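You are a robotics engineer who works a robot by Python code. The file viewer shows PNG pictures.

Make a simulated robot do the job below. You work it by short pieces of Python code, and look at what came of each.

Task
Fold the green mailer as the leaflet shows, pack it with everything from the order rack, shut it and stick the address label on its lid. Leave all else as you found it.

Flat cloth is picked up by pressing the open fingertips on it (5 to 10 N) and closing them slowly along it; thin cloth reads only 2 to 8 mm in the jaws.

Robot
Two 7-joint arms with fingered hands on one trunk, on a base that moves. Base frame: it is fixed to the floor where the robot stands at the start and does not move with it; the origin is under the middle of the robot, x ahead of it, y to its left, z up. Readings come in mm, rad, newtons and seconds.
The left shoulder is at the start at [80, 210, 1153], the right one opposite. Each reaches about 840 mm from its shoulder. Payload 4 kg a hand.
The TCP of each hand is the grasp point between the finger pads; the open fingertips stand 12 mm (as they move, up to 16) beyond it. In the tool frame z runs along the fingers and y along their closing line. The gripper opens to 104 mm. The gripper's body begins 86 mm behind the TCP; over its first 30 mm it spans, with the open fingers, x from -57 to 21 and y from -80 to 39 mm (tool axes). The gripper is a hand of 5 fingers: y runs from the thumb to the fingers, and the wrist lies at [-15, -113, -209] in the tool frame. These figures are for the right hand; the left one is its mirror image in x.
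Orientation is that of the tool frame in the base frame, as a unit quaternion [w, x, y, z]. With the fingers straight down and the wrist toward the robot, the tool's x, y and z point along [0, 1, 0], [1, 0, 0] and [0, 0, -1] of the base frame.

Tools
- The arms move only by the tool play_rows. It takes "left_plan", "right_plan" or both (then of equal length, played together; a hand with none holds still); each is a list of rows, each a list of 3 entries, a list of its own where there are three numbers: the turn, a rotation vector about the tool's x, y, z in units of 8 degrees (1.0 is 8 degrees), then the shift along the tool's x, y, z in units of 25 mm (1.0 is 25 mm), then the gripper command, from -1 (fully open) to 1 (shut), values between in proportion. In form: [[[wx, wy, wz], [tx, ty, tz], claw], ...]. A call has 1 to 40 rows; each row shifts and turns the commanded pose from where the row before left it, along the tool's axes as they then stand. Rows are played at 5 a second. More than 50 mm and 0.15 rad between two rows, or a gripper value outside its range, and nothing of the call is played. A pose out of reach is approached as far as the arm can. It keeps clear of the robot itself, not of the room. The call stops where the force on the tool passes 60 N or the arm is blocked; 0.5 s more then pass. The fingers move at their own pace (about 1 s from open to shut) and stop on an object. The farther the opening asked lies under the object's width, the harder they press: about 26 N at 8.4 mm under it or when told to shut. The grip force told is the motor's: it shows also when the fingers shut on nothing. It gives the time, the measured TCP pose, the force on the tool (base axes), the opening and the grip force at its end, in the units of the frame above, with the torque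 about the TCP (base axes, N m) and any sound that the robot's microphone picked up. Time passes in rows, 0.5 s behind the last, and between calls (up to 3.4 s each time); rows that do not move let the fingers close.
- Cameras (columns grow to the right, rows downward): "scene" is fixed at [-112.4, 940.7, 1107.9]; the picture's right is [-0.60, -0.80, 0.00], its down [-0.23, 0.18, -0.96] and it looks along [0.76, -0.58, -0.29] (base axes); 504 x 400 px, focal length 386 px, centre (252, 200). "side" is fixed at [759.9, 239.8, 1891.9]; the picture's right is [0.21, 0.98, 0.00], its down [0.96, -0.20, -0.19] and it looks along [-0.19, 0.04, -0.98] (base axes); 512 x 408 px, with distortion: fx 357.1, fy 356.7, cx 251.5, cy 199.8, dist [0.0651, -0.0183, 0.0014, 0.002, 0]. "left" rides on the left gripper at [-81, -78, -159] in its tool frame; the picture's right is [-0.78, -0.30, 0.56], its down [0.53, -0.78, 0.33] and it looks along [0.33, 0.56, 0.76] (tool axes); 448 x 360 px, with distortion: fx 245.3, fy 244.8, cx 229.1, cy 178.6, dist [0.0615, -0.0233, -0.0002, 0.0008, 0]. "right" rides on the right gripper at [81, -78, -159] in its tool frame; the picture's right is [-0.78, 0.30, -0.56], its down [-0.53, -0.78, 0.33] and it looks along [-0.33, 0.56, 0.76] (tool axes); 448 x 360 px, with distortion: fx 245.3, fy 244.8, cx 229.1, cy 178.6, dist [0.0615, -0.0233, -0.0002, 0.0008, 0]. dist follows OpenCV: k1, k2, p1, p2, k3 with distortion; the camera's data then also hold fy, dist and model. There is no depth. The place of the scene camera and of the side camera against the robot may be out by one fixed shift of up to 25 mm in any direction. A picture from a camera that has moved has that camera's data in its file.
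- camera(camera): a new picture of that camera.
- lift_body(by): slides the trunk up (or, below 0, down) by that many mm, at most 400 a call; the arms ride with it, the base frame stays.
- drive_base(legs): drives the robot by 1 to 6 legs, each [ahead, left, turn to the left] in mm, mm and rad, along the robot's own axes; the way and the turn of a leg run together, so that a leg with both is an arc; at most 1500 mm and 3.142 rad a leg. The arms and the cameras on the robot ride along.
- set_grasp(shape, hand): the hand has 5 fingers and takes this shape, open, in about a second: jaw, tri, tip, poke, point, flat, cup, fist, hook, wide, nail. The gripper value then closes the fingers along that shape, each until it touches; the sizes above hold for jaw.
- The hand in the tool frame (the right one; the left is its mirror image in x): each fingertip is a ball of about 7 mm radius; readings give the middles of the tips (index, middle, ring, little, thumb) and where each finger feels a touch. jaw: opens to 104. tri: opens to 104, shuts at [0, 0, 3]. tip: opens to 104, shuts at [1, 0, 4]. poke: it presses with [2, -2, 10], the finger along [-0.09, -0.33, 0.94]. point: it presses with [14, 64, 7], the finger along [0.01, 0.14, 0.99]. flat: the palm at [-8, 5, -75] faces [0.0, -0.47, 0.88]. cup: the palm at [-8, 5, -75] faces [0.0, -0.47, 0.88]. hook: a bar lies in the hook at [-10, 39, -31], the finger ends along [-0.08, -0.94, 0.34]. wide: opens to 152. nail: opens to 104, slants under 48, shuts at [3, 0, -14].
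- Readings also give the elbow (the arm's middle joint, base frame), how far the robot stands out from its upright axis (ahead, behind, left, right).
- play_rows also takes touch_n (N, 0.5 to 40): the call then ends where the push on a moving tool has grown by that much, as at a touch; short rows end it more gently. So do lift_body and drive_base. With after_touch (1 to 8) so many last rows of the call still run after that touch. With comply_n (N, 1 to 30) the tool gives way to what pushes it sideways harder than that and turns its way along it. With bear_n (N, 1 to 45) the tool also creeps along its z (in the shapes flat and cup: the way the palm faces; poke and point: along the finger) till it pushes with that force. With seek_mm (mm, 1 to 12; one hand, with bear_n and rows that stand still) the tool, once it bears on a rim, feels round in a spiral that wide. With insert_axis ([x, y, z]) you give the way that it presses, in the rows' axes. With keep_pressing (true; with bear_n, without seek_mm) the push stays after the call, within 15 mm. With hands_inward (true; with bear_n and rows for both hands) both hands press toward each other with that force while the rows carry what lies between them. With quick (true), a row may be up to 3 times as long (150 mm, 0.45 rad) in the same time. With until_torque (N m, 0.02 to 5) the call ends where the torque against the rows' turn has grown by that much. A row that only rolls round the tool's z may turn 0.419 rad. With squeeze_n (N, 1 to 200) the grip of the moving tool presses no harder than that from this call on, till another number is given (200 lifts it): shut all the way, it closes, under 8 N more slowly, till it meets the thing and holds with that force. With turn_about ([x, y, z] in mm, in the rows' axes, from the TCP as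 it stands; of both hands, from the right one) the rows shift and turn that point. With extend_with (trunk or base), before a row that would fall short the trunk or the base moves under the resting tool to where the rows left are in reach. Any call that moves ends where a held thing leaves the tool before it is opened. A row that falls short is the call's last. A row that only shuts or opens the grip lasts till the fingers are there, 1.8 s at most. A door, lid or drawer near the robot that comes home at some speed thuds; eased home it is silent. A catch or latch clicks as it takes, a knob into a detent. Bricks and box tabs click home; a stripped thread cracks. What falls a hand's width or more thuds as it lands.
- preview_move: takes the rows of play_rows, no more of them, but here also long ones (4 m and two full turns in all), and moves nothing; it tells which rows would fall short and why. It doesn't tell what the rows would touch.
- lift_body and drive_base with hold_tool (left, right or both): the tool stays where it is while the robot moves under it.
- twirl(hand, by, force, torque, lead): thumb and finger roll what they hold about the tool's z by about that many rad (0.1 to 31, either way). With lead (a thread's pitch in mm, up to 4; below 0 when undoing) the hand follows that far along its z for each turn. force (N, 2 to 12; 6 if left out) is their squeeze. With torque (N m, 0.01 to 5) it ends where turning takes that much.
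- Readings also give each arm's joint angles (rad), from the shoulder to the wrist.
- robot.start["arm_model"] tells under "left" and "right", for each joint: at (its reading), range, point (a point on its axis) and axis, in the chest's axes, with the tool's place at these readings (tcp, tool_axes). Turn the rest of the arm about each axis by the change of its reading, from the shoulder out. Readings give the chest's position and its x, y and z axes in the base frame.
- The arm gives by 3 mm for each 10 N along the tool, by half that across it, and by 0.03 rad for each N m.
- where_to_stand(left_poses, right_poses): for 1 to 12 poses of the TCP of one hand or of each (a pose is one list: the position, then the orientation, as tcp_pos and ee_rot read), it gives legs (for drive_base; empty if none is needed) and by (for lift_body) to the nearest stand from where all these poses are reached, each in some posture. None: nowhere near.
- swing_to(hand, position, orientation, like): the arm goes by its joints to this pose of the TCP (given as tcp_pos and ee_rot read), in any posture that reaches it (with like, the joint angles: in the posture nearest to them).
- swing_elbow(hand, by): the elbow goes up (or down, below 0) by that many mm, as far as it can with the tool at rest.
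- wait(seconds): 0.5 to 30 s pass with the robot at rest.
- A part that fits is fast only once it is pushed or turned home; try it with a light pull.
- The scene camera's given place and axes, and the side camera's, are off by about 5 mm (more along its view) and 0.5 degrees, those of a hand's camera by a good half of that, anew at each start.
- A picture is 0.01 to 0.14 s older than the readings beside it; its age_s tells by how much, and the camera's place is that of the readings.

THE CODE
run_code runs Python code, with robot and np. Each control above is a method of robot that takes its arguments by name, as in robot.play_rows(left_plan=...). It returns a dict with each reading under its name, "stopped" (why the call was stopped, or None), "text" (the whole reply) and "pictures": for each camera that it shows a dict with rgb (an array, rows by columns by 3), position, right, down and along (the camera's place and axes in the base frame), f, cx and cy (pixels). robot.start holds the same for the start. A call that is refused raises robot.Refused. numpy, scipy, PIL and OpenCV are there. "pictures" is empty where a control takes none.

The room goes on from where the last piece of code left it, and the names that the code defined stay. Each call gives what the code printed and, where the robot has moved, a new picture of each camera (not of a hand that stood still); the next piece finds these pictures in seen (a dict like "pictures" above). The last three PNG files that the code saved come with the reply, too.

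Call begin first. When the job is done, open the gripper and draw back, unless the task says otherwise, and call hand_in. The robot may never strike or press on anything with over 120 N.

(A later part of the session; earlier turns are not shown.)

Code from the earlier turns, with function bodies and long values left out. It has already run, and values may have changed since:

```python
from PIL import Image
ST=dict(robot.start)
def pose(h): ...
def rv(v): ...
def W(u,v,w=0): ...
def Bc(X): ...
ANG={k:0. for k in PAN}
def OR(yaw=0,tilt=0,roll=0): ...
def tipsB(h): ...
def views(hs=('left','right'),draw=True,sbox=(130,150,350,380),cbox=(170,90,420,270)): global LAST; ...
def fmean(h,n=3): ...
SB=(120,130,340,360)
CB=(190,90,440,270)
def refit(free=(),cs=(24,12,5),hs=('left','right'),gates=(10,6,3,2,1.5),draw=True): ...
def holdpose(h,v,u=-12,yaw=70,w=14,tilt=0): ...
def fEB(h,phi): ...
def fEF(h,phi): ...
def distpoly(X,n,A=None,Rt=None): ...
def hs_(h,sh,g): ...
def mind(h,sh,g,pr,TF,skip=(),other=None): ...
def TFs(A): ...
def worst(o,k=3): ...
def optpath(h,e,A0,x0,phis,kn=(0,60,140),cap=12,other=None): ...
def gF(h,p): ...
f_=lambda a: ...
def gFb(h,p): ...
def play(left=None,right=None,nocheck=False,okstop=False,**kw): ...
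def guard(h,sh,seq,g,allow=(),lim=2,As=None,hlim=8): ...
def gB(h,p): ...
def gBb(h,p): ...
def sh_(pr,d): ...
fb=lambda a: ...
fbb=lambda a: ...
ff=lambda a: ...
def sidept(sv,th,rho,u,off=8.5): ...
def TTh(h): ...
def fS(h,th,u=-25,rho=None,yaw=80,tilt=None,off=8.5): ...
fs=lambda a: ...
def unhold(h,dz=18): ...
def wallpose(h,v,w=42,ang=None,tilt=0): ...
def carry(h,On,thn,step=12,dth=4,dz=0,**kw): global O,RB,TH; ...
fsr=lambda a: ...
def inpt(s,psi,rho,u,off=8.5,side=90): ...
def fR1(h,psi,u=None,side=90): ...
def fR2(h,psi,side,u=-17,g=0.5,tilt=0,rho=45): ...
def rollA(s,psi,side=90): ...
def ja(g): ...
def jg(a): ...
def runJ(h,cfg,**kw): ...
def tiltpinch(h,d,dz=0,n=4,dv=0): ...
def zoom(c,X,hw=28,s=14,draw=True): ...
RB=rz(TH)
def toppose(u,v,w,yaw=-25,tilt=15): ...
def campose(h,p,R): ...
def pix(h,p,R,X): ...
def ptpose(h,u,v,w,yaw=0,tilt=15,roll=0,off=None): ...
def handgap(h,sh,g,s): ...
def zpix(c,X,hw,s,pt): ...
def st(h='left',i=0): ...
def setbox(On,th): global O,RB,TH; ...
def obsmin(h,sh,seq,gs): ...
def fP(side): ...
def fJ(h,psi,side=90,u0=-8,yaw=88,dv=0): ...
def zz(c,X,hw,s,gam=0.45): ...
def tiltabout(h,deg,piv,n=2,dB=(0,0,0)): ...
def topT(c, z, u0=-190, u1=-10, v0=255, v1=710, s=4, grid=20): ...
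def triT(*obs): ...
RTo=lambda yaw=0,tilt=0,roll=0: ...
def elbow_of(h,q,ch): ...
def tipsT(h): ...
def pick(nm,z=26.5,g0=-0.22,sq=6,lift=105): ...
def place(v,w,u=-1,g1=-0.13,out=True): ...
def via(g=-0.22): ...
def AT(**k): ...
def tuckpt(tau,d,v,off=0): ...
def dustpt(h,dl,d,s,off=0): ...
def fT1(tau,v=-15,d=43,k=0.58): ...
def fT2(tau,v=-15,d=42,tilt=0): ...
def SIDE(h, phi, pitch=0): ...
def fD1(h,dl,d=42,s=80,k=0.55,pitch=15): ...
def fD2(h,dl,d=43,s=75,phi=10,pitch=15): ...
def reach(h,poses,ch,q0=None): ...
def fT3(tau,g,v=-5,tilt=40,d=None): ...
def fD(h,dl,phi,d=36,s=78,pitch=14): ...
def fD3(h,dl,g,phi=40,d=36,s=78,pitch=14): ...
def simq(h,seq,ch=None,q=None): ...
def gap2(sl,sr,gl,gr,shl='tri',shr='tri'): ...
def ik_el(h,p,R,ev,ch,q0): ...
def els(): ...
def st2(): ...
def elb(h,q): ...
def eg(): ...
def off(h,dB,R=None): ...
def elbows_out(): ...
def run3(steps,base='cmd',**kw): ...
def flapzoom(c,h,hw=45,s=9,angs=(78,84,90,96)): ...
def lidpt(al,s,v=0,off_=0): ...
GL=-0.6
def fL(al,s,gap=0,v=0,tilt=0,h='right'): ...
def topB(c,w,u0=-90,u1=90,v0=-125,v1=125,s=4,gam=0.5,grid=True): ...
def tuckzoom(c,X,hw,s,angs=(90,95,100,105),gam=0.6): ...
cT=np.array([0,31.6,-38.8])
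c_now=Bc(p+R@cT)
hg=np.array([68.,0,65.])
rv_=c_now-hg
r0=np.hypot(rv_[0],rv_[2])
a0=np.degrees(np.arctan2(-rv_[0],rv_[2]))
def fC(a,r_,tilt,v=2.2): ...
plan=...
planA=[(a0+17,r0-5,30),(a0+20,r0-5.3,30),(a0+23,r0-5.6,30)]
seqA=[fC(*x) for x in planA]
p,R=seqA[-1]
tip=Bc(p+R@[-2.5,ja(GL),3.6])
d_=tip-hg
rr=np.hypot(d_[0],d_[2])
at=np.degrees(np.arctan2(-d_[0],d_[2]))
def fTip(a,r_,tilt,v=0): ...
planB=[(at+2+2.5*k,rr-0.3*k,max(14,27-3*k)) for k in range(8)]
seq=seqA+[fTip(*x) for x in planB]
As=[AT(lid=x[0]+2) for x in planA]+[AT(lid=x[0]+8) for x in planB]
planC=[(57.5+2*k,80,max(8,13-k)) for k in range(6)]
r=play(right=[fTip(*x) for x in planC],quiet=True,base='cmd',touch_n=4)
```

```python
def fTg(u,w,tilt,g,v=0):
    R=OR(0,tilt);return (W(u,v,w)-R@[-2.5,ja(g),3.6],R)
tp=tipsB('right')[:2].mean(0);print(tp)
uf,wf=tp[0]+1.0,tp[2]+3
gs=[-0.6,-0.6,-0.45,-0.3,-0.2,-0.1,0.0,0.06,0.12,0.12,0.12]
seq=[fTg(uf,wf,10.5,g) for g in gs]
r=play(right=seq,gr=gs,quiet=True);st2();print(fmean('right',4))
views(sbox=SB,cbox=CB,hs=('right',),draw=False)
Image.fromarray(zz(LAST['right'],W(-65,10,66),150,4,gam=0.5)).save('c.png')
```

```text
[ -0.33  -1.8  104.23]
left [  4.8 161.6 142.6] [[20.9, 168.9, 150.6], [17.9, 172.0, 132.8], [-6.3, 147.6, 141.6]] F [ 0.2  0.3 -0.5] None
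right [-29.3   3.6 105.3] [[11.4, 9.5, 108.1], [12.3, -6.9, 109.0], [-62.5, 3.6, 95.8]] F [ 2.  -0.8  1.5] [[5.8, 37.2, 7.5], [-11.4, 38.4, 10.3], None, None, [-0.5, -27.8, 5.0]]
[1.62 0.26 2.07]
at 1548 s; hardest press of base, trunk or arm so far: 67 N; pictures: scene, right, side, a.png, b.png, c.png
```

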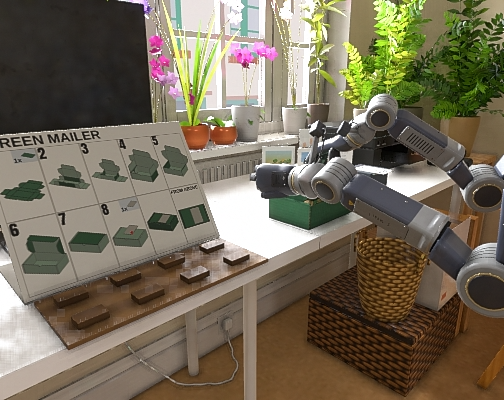

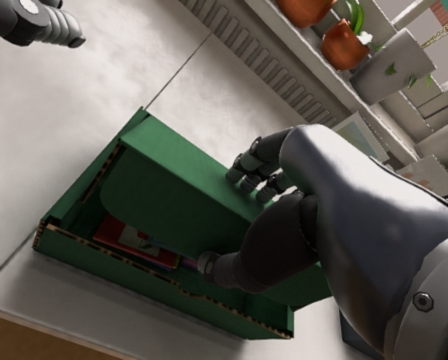

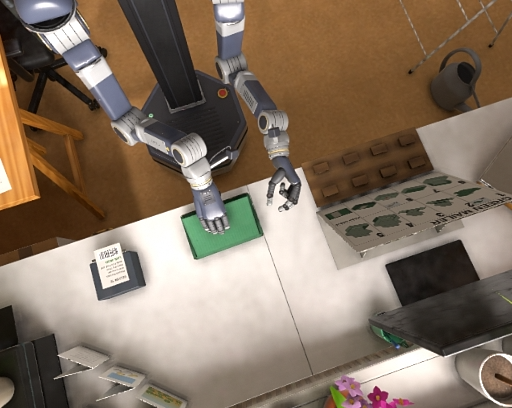

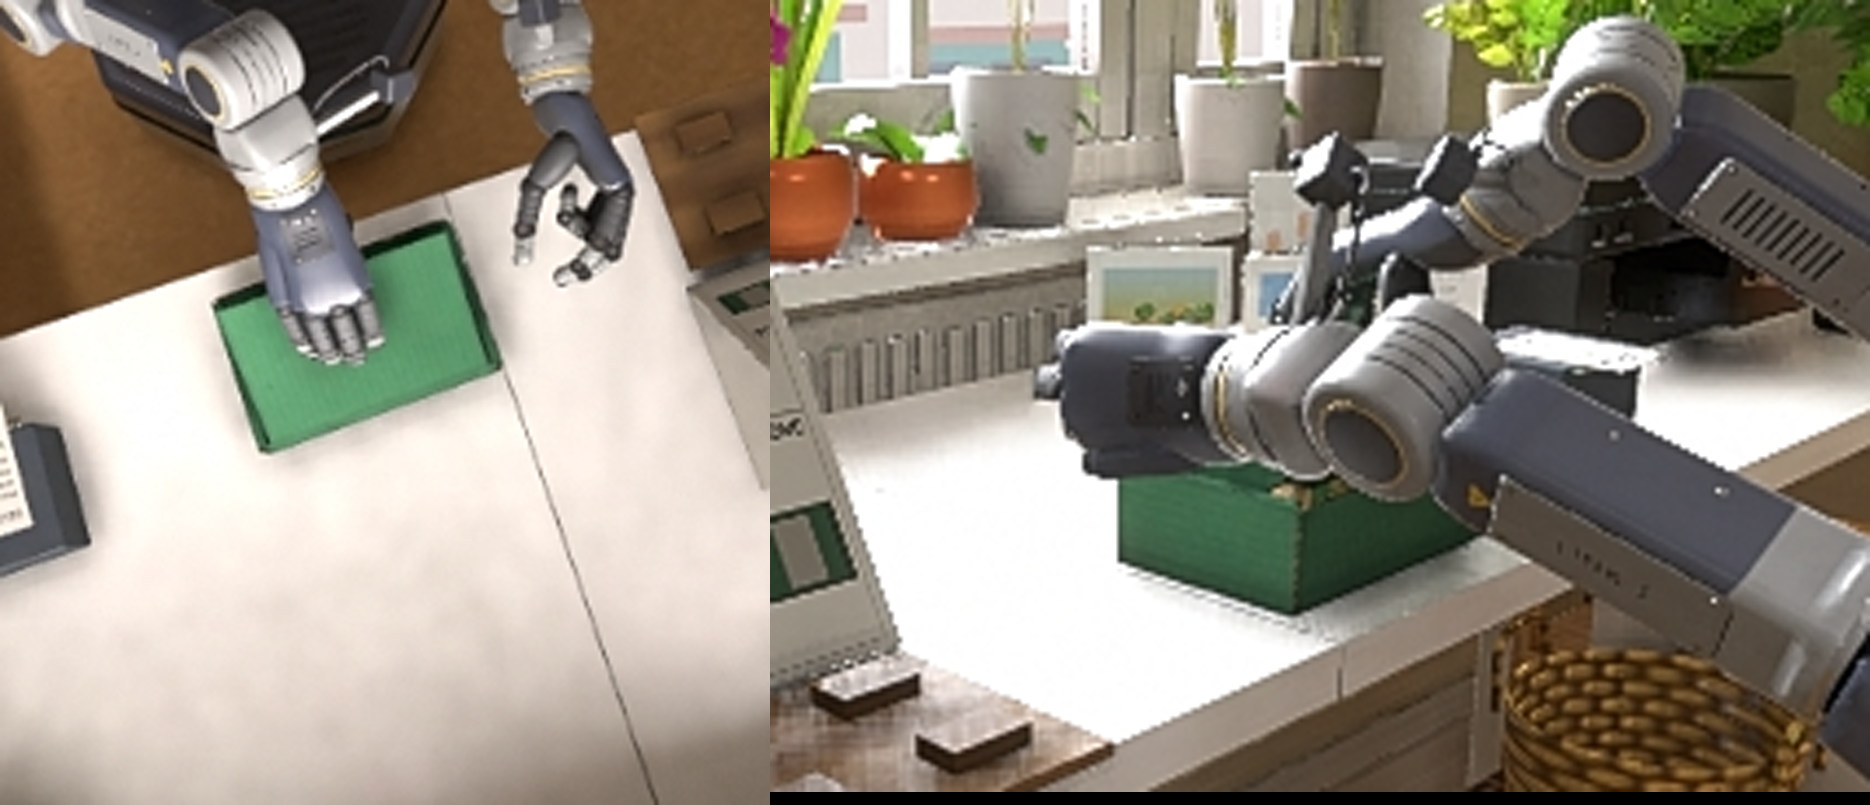

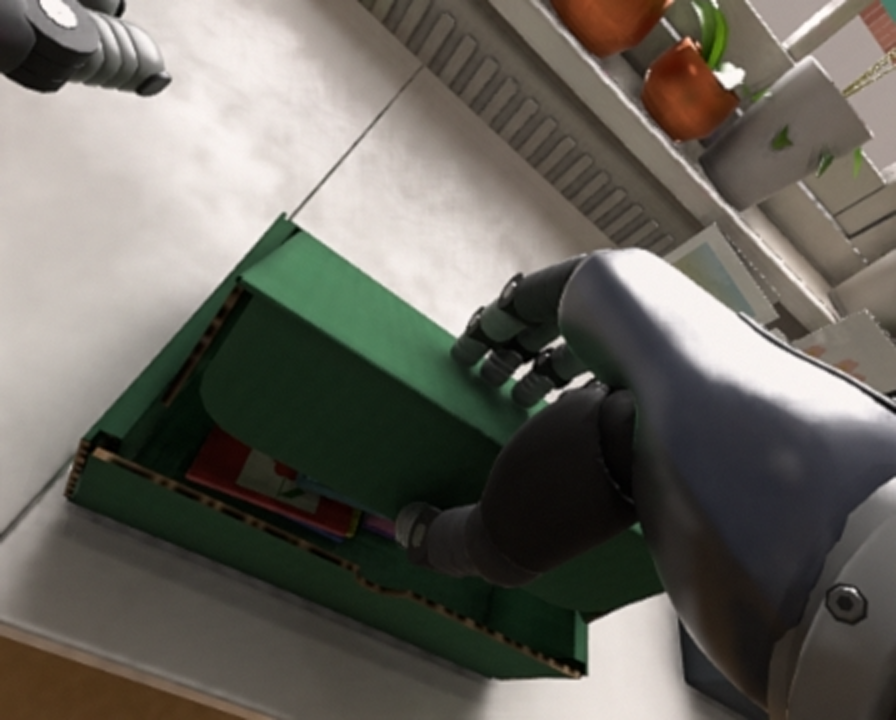

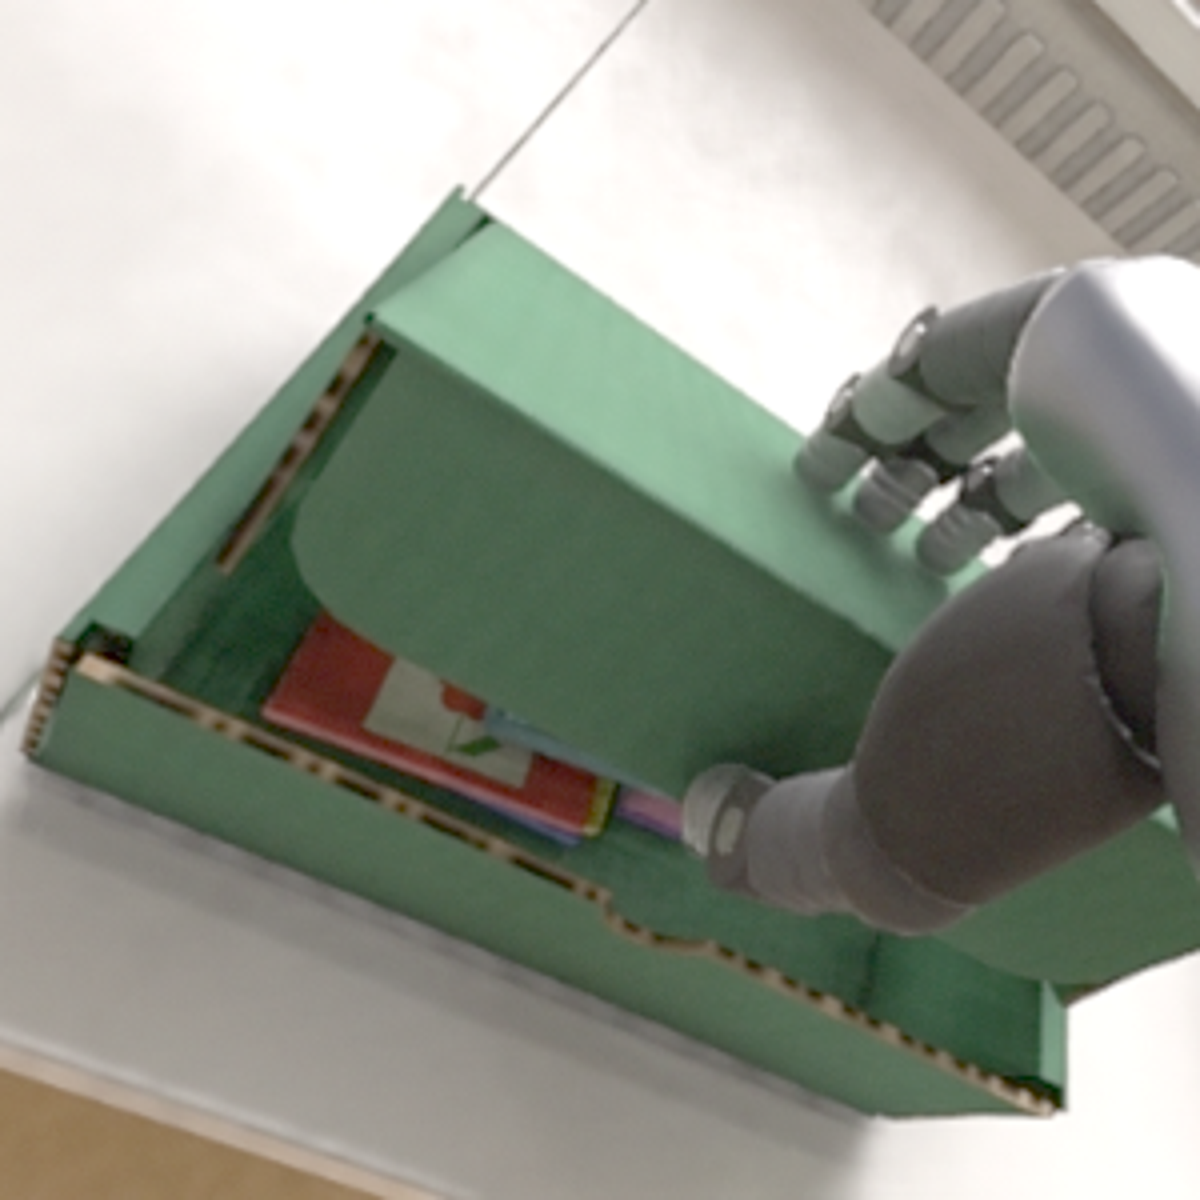

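```python
p,R=pose('right');Hw=W(66,0,65);seq=[]
for k,da in enumerate([0.5,2,3.5,5,6.5,8,9,9]):
    Q=rv(RB[:,1]*np.radians(-da));sh=RB@np.array([min(2.5,1.2*(k+1)),0,0])
    seq.append((Hw+Q@(p-Hw)+sh,Q@R))
print([Bc(s[0]+s[1]@np.array(ST['right_fingertips'][4])).round(1).tolist() for s in seq[-2:]],[Bc(s[0]+s[1]@np.array(ST['right_fingertips'][0])).round(1).tolist() for s in seq[-2:]])
r=play(right=seq,quiet=True,touch_n=5);print(r['stopped']);st2();print(fmean('right',4))
views(sbox=SB,cbox=CB,hs=('right',),draw=False)
Image.fromarray(zz(LAST['right'],W(-65,10,66),150,4,gam=0.5)).save('c.png')
```

```text
[[-63.4, 3.6, 75.1], [-63.4, 3.6, 75.1]] [[7.8, 9.5, 98.8], [7.8, 9.5, 98.8]]
None
left [  4.7 161.5 142.5] [[20.8, 168.8, 150.5], [17.8, 171.9, 132.7], [-6.4, 147.5, 141.5]] F [ 0.  -0.4 -0.1] None
right [-33.8   2.9  91.6] [[3.2, 9.2, 100.0], [4.3, -8.1, 100.4], [-63.2, 2.7, 77.9]] F [ 1.  -0.   2.7] [[5.3, 34.1, 8.2], [-11.9, 37.1, 11.1], None, None, [0.1, -26.4, 4.9]]
[ 0.79 -0.29  3.43]
at 1551 s; hardest press of base, trunk or arm so far: 67 N; pictures: scene, right, side, a.png, b.png, c.png
```

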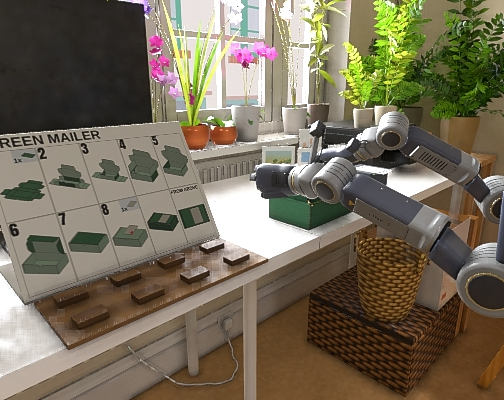

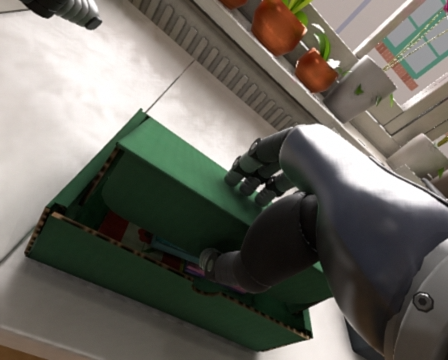

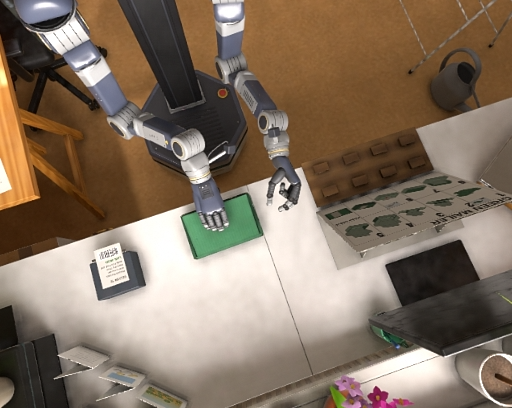

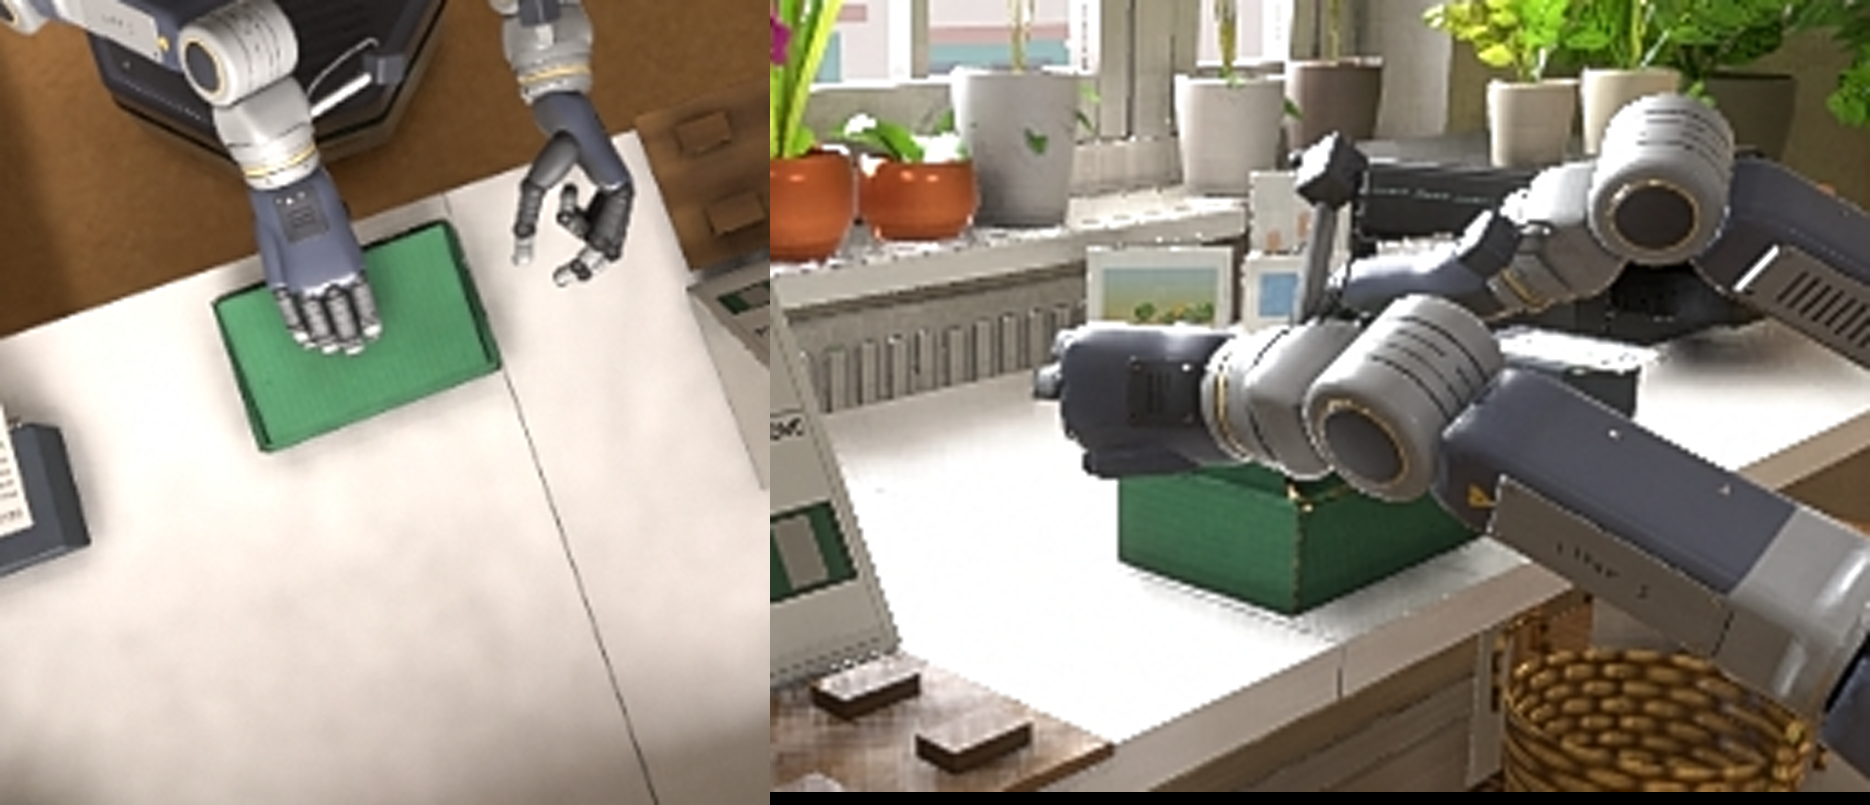

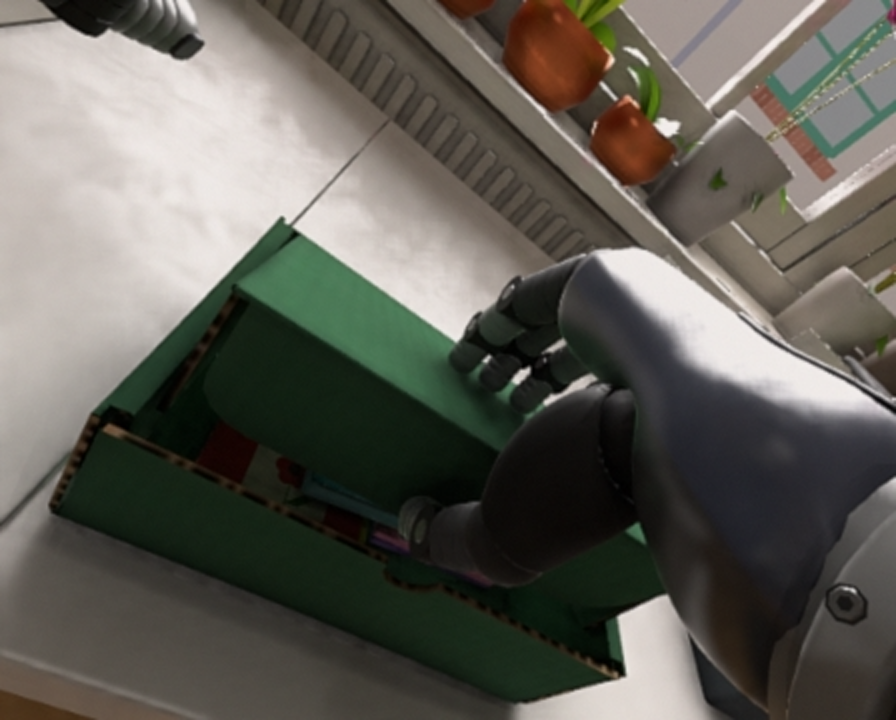

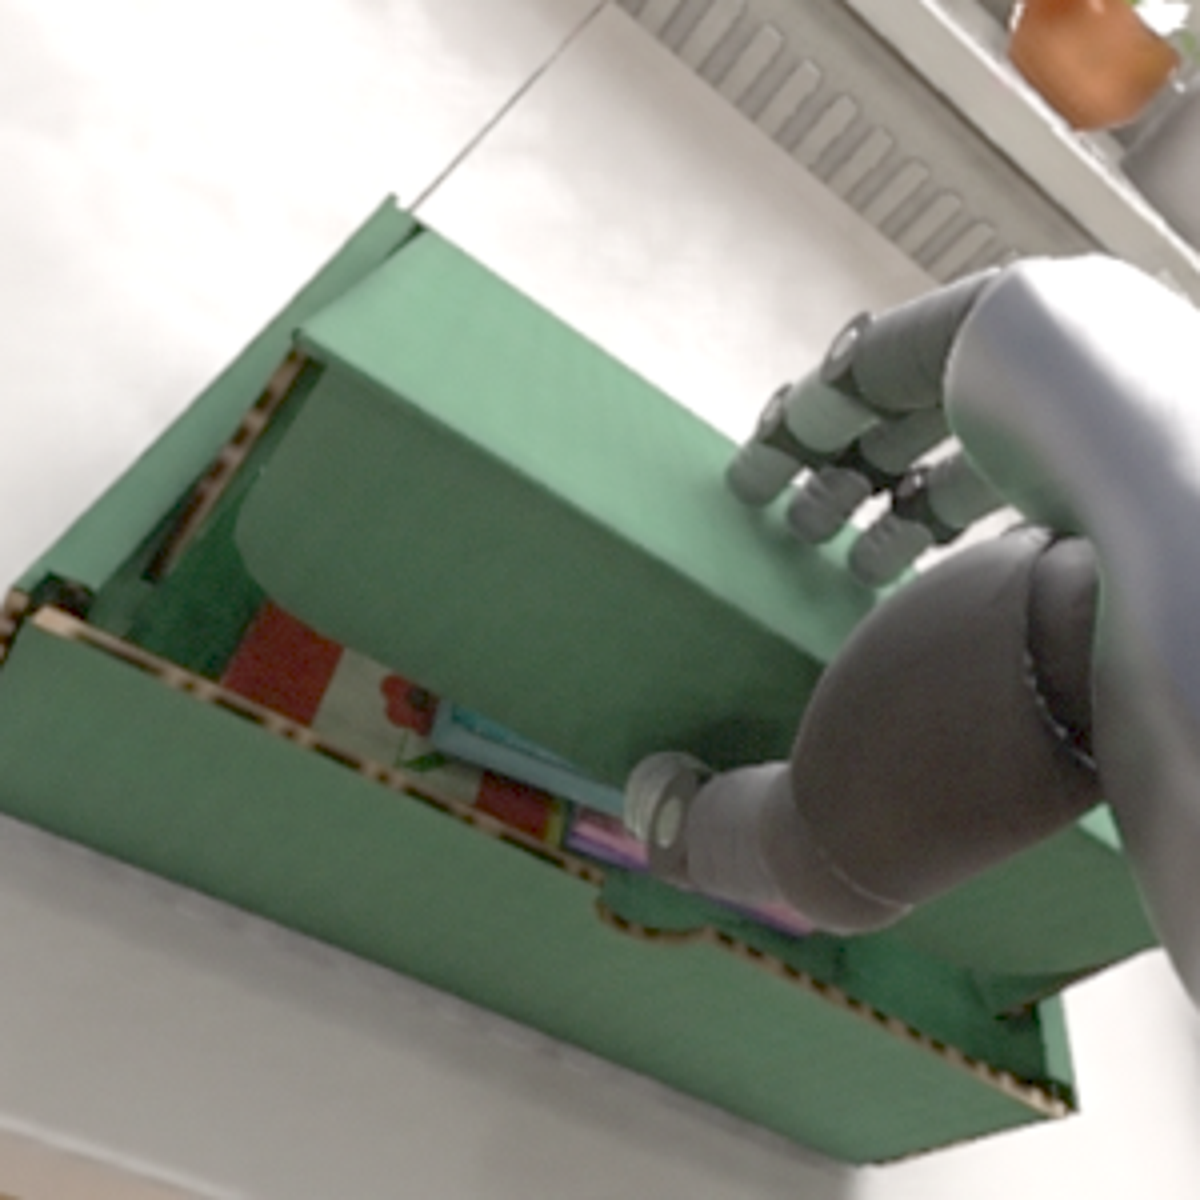

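```python
p,R=pose('right');Tw=p+R@np.array(ST['right_fingertips'][4]);seq=[]
for k,da in enumerate([2,4,6,8,10,10]):
    Q=rv(RB[:,1]*np.radians(da));sh=RB@np.array([-0.25*da,0,0])
    seq.append((Tw+Q@(p-Tw)+sh,Q@R))
print([Bc(s[0]+s[1]@np.array(ST['right_fingertips'][4])).round(1).tolist() for s in seq[-1:]],[Bc(s[0]+s[1]@np.array(ST['right_fingertips'][0])).round(1).tolist() for s in seq[-1:]])
r=play(right=seq,quiet=True,touch_n=5);print(r['stopped']);st2();print(fmean('right',4))
views(sbox=SB,cbox=CB,hs=('right',),draw=False)
Image.fromarray(zz(LAST['right'],W(-65,10,66),150,4,gam=0.5)).save('c.png')
```

```text
[[-65.6, 2.7, 77.8]] [[3.6, 9.2, 88.3]]
stopped: stopped in row 5 (right hand): the force on the tool changed by as much as was asked; the commanded pose now lies on the row's line, as far along as the tool got
stopped in row 5 (right hand): the force on the tool changed by as much as was asked; the commanded pose now lies on the row's line, as far along as the tool got
left [  4.5 161.6 142.9] [[20.6, 168.8, 150.9], [17.6, 171.9, 133.1], [-6.6, 147.5, 141.9]] F [-0.1  0.4  0.7] None
right [-33.7   3.9  91.4] [[1.2, 10.5, 95.4], [3.0, -6.3, 96.9], [-64.4, 3.7, 80.9]] F [-0.9 -1.1  2.1] [[6.1, 31.9, 9.4], [-10.3, 37.5, 12.0], None, None, [-0.6, -25.9, 3.6]]
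[-0.8  -0.3   2.66]
at 1554 s; hardest press of base, trunk or arm so far: 67 N; pictures: scene, right, side, a.png, b.png, c.png
```

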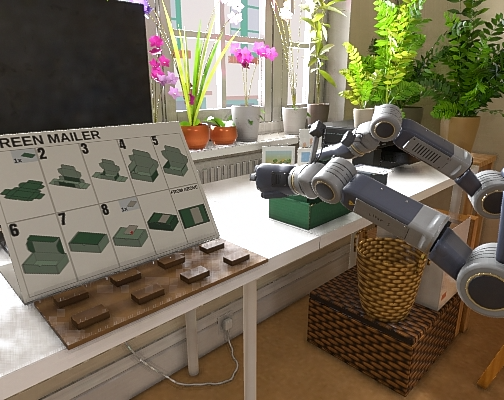

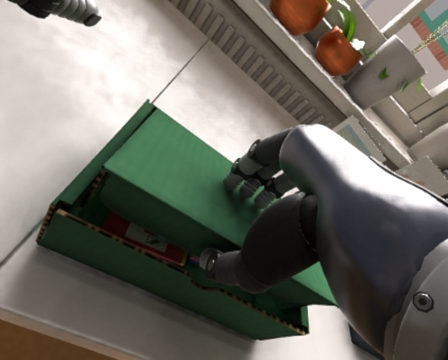

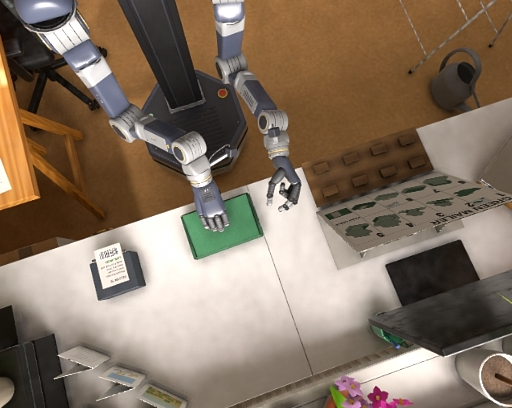

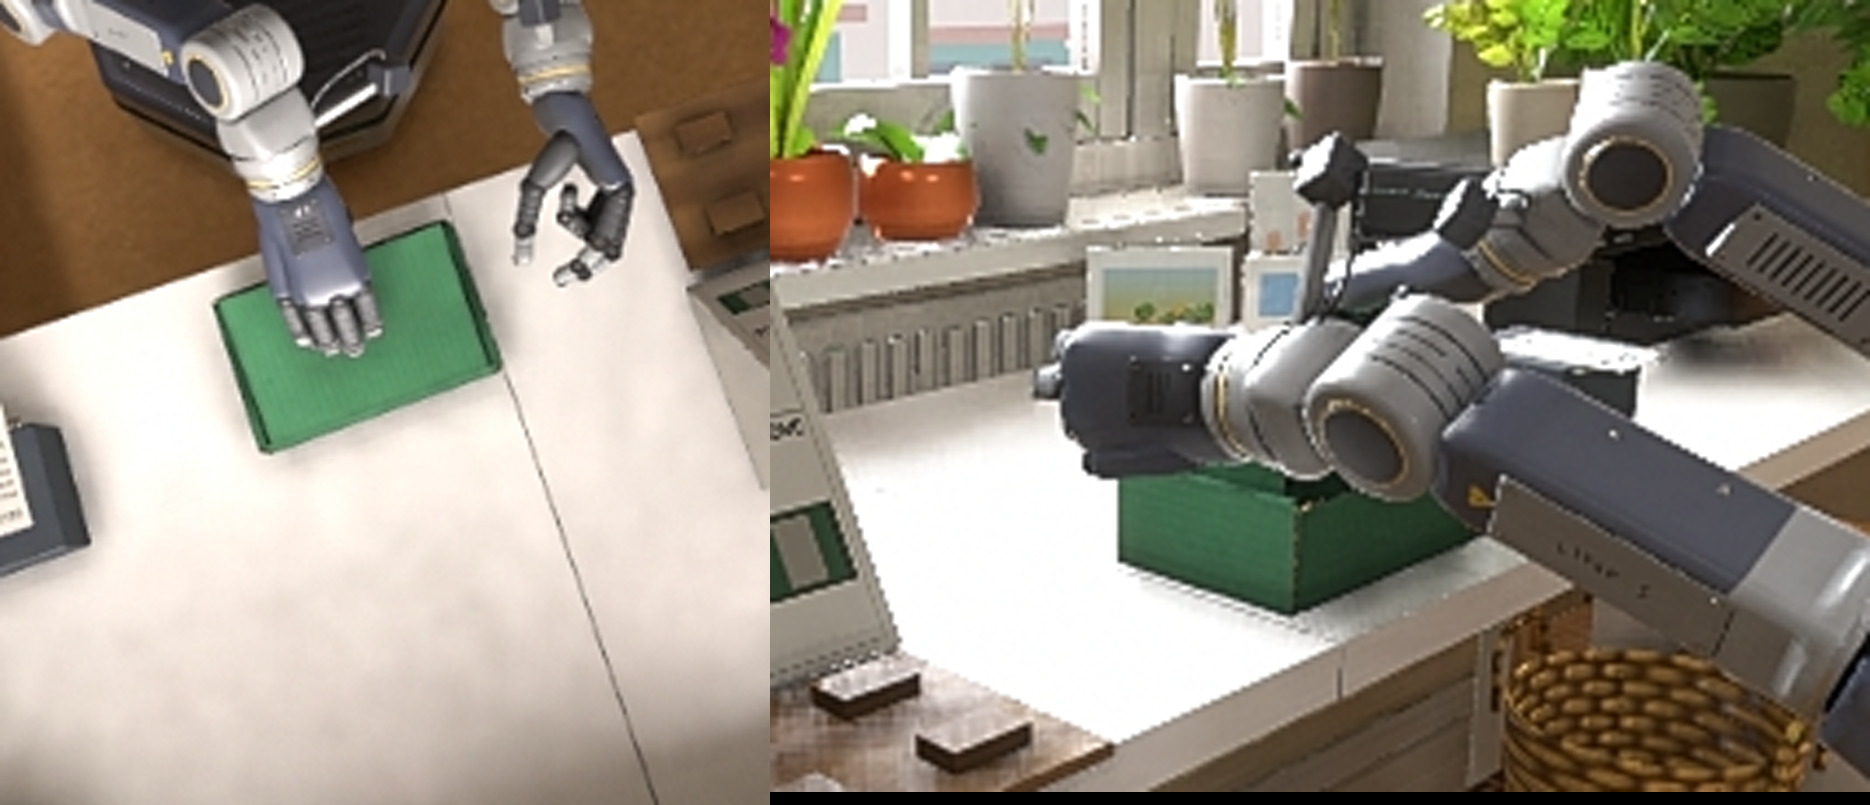

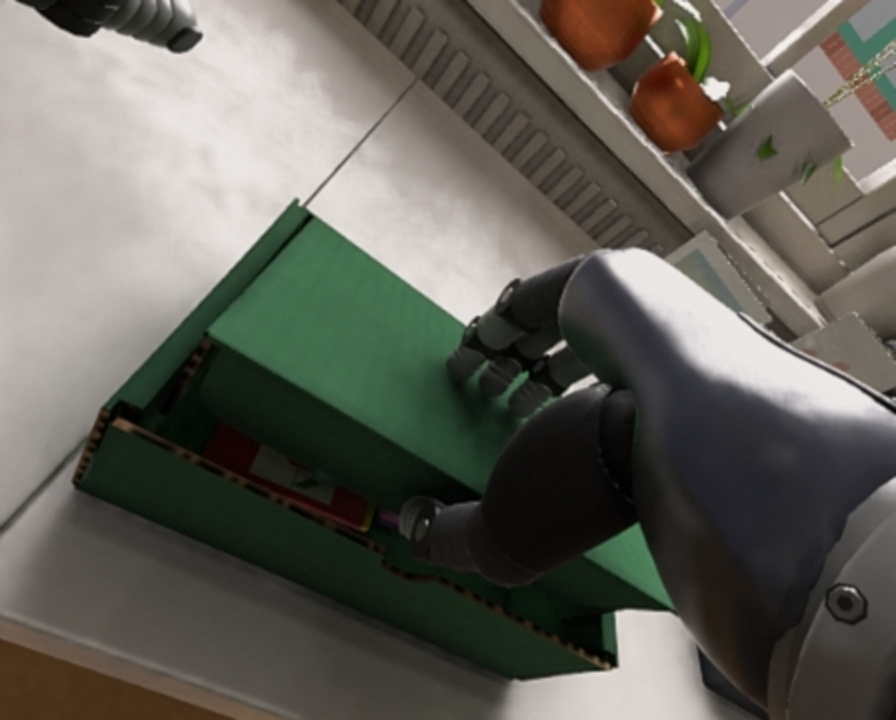

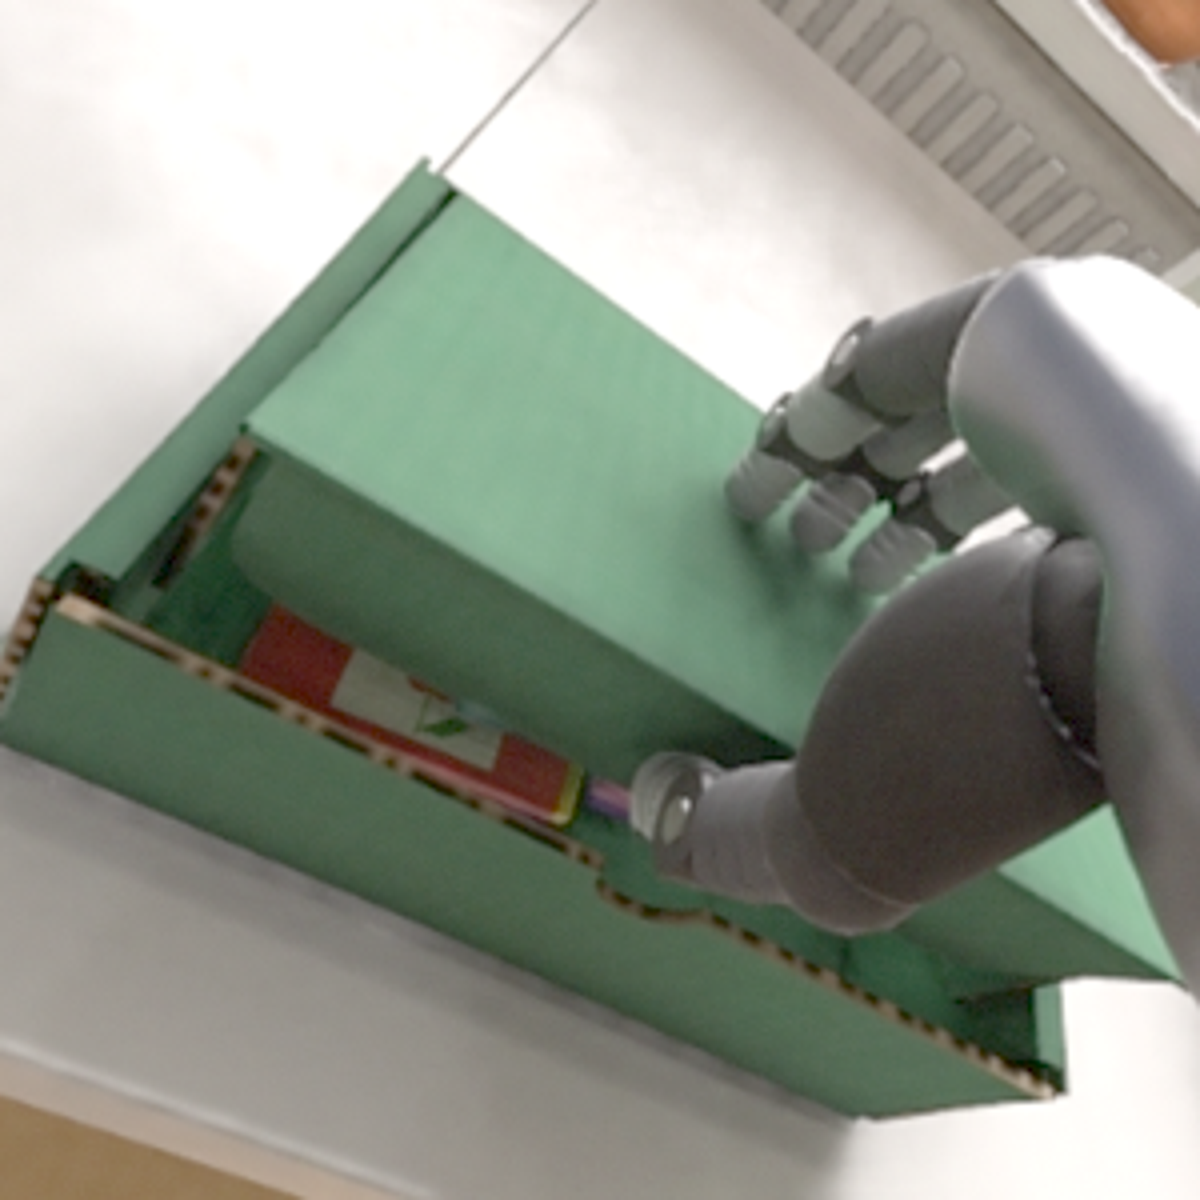

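```python
tp=tipsB('right')[:2].mean(0);p,R=pose('right');print(tp,ST['right_fingertips'],np.degrees(np.arctan2((RB.T@R[:,2])[0],-(RB.T@R[:,2])[2])))
gs=[0.12,0.0,-0.12,-0.22,-0.32,-0.4,-0.4,-0.4]
seq=[]
for k,g in enumerate(gs):
    Rk=OR(0,max(7,13-k));a=max(36,ja(g));seq.append((W(tp[0]-0.2*k,tp[1]*0.8,tp[2]-0.7*k)-Rk@[-2.5,a,3.8],Rk))
r=play(right=seq,gr=gs,quiet=True);st2();print(fmean('right',4))
views(sbox=SB,cbox=CB,hs=('right',),draw=False)
Image.fromarray(zz(LAST['right'],W(-65,10,66),150,4,gam=0.5)).save('c.png')
```

```text
[ 2.54  1.23 96.24] [[6.4, 34.9, 4.1], [-11.9, 37.3, 3.2], [-26.2, 32.4, -0.4], [-42.5, 33.1, -13.2], [0.2, -31.0, 3.1]] 13.58724858775551
left [  4.8 161.6 142.5] [[20.9, 168.9, 150.5], [17.9, 172.0, 132.7], [-6.3, 147.6, 141.5]] F [-0.5  0.8  0.1] None
right [-41.7   1.5  90.9] [[5.3, 7.3, 92.7], [8.8, -9.0, 92.5], [-86.2, 1.9, 82.5]] F [1.4 0.3 3.1] [[6.2, 44.8, 8.6], [-10.3, 50.8, 12.1], None, None, None]
[ 1.22 -0.    2.5 ]
at 1557 s; hardest press of base, trunk or arm so far: 67 N; pictures: scene, right, side, a.png, b.png, c.png
```

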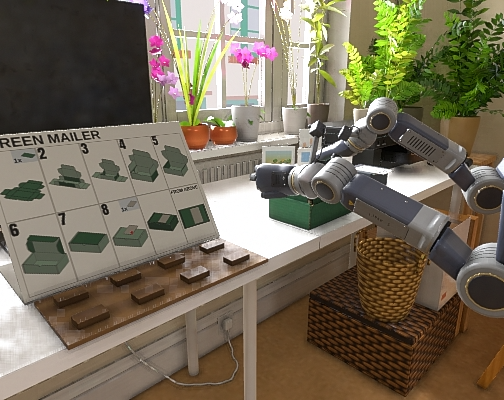

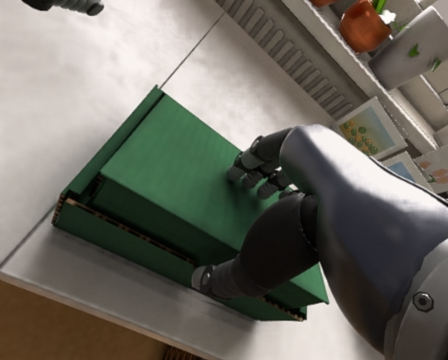

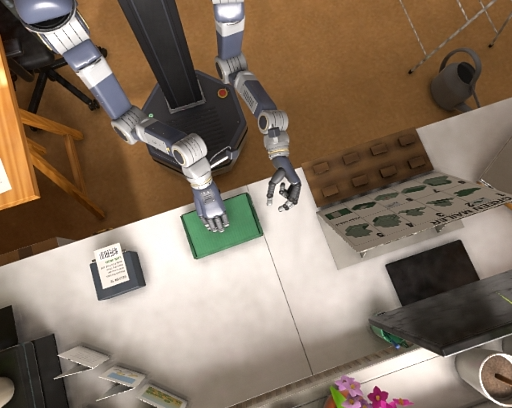

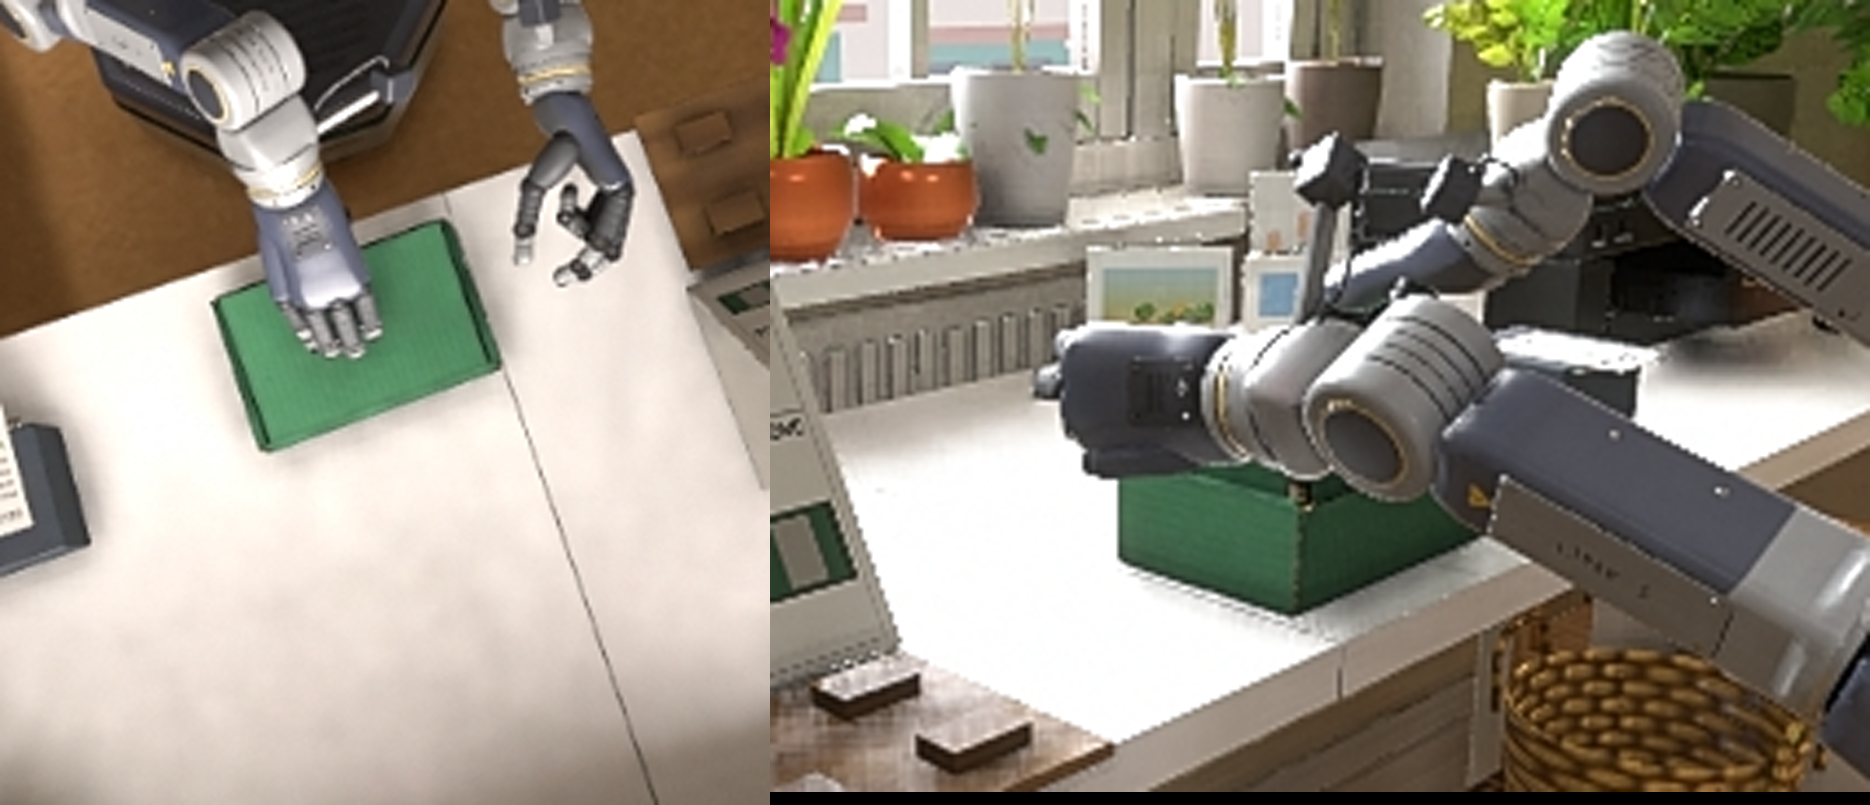

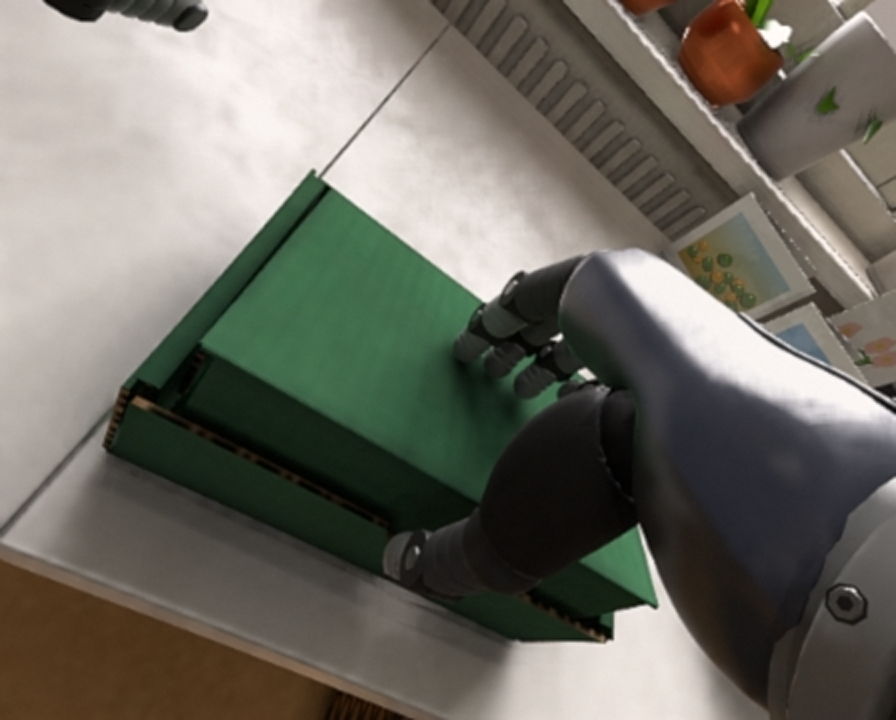

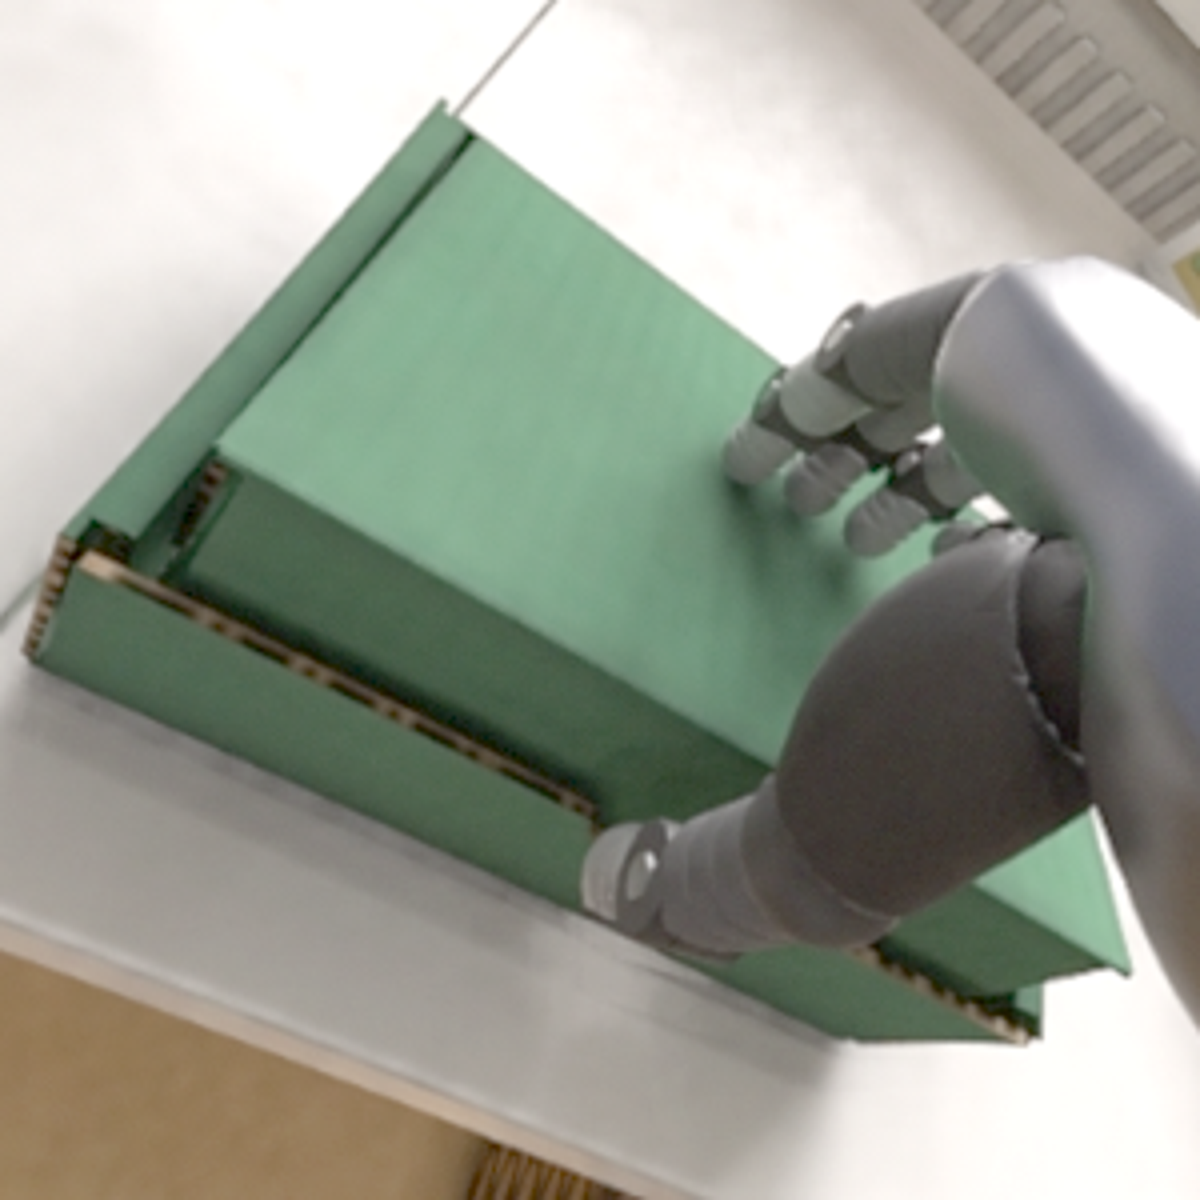

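```python
GL=-0.4
seq=[]
for k in range(1,15):
    w=92.6-1.8*k;u=66-np.sqrt(max(66**2-(max(w,74)-65)**2,0))-0.15*k;Rk=OR(0,max(3,7-0.5*k));seq.append((W(u,0,w)-Rk@[-2.5,ja(GL)+1,3.8],Rk))
r=play(right=seq,quiet=True,touch_n=9);print(r['stopped'],r.get('heard'));st2();print(fmean('right',4))
views(sbox=SB,cbox=CB,hs=('right',),draw=False)
Image.fromarray(zz(LAST['right'],W(-65,10,66),150,4,gam=0.5)).save('c.png')
```

```text
None None
left [  4.3 161.5 142.8] [[20.4, 168.8, 150.8], [17.4, 171.9, 133.0], [-6.8, 147.5, 141.8]] F [ 0.  -0.6  0.9] None
right [-44.9   0.6  74.7] [[-1.2, 6.7, 73.3], [2.8, -10.5, 75.2], [-89.8, 1.2, 68.7]] F [ 0.   0.1 10.1] [None, [-10.1, 47.6, 10.1], None, None, None]
[ 0.14 -0.55 10.05]
at 1562 s; hardest press of base, trunk or arm so far: 67 N; pictures: scene, right, side, a.png, b.png, c.png
```

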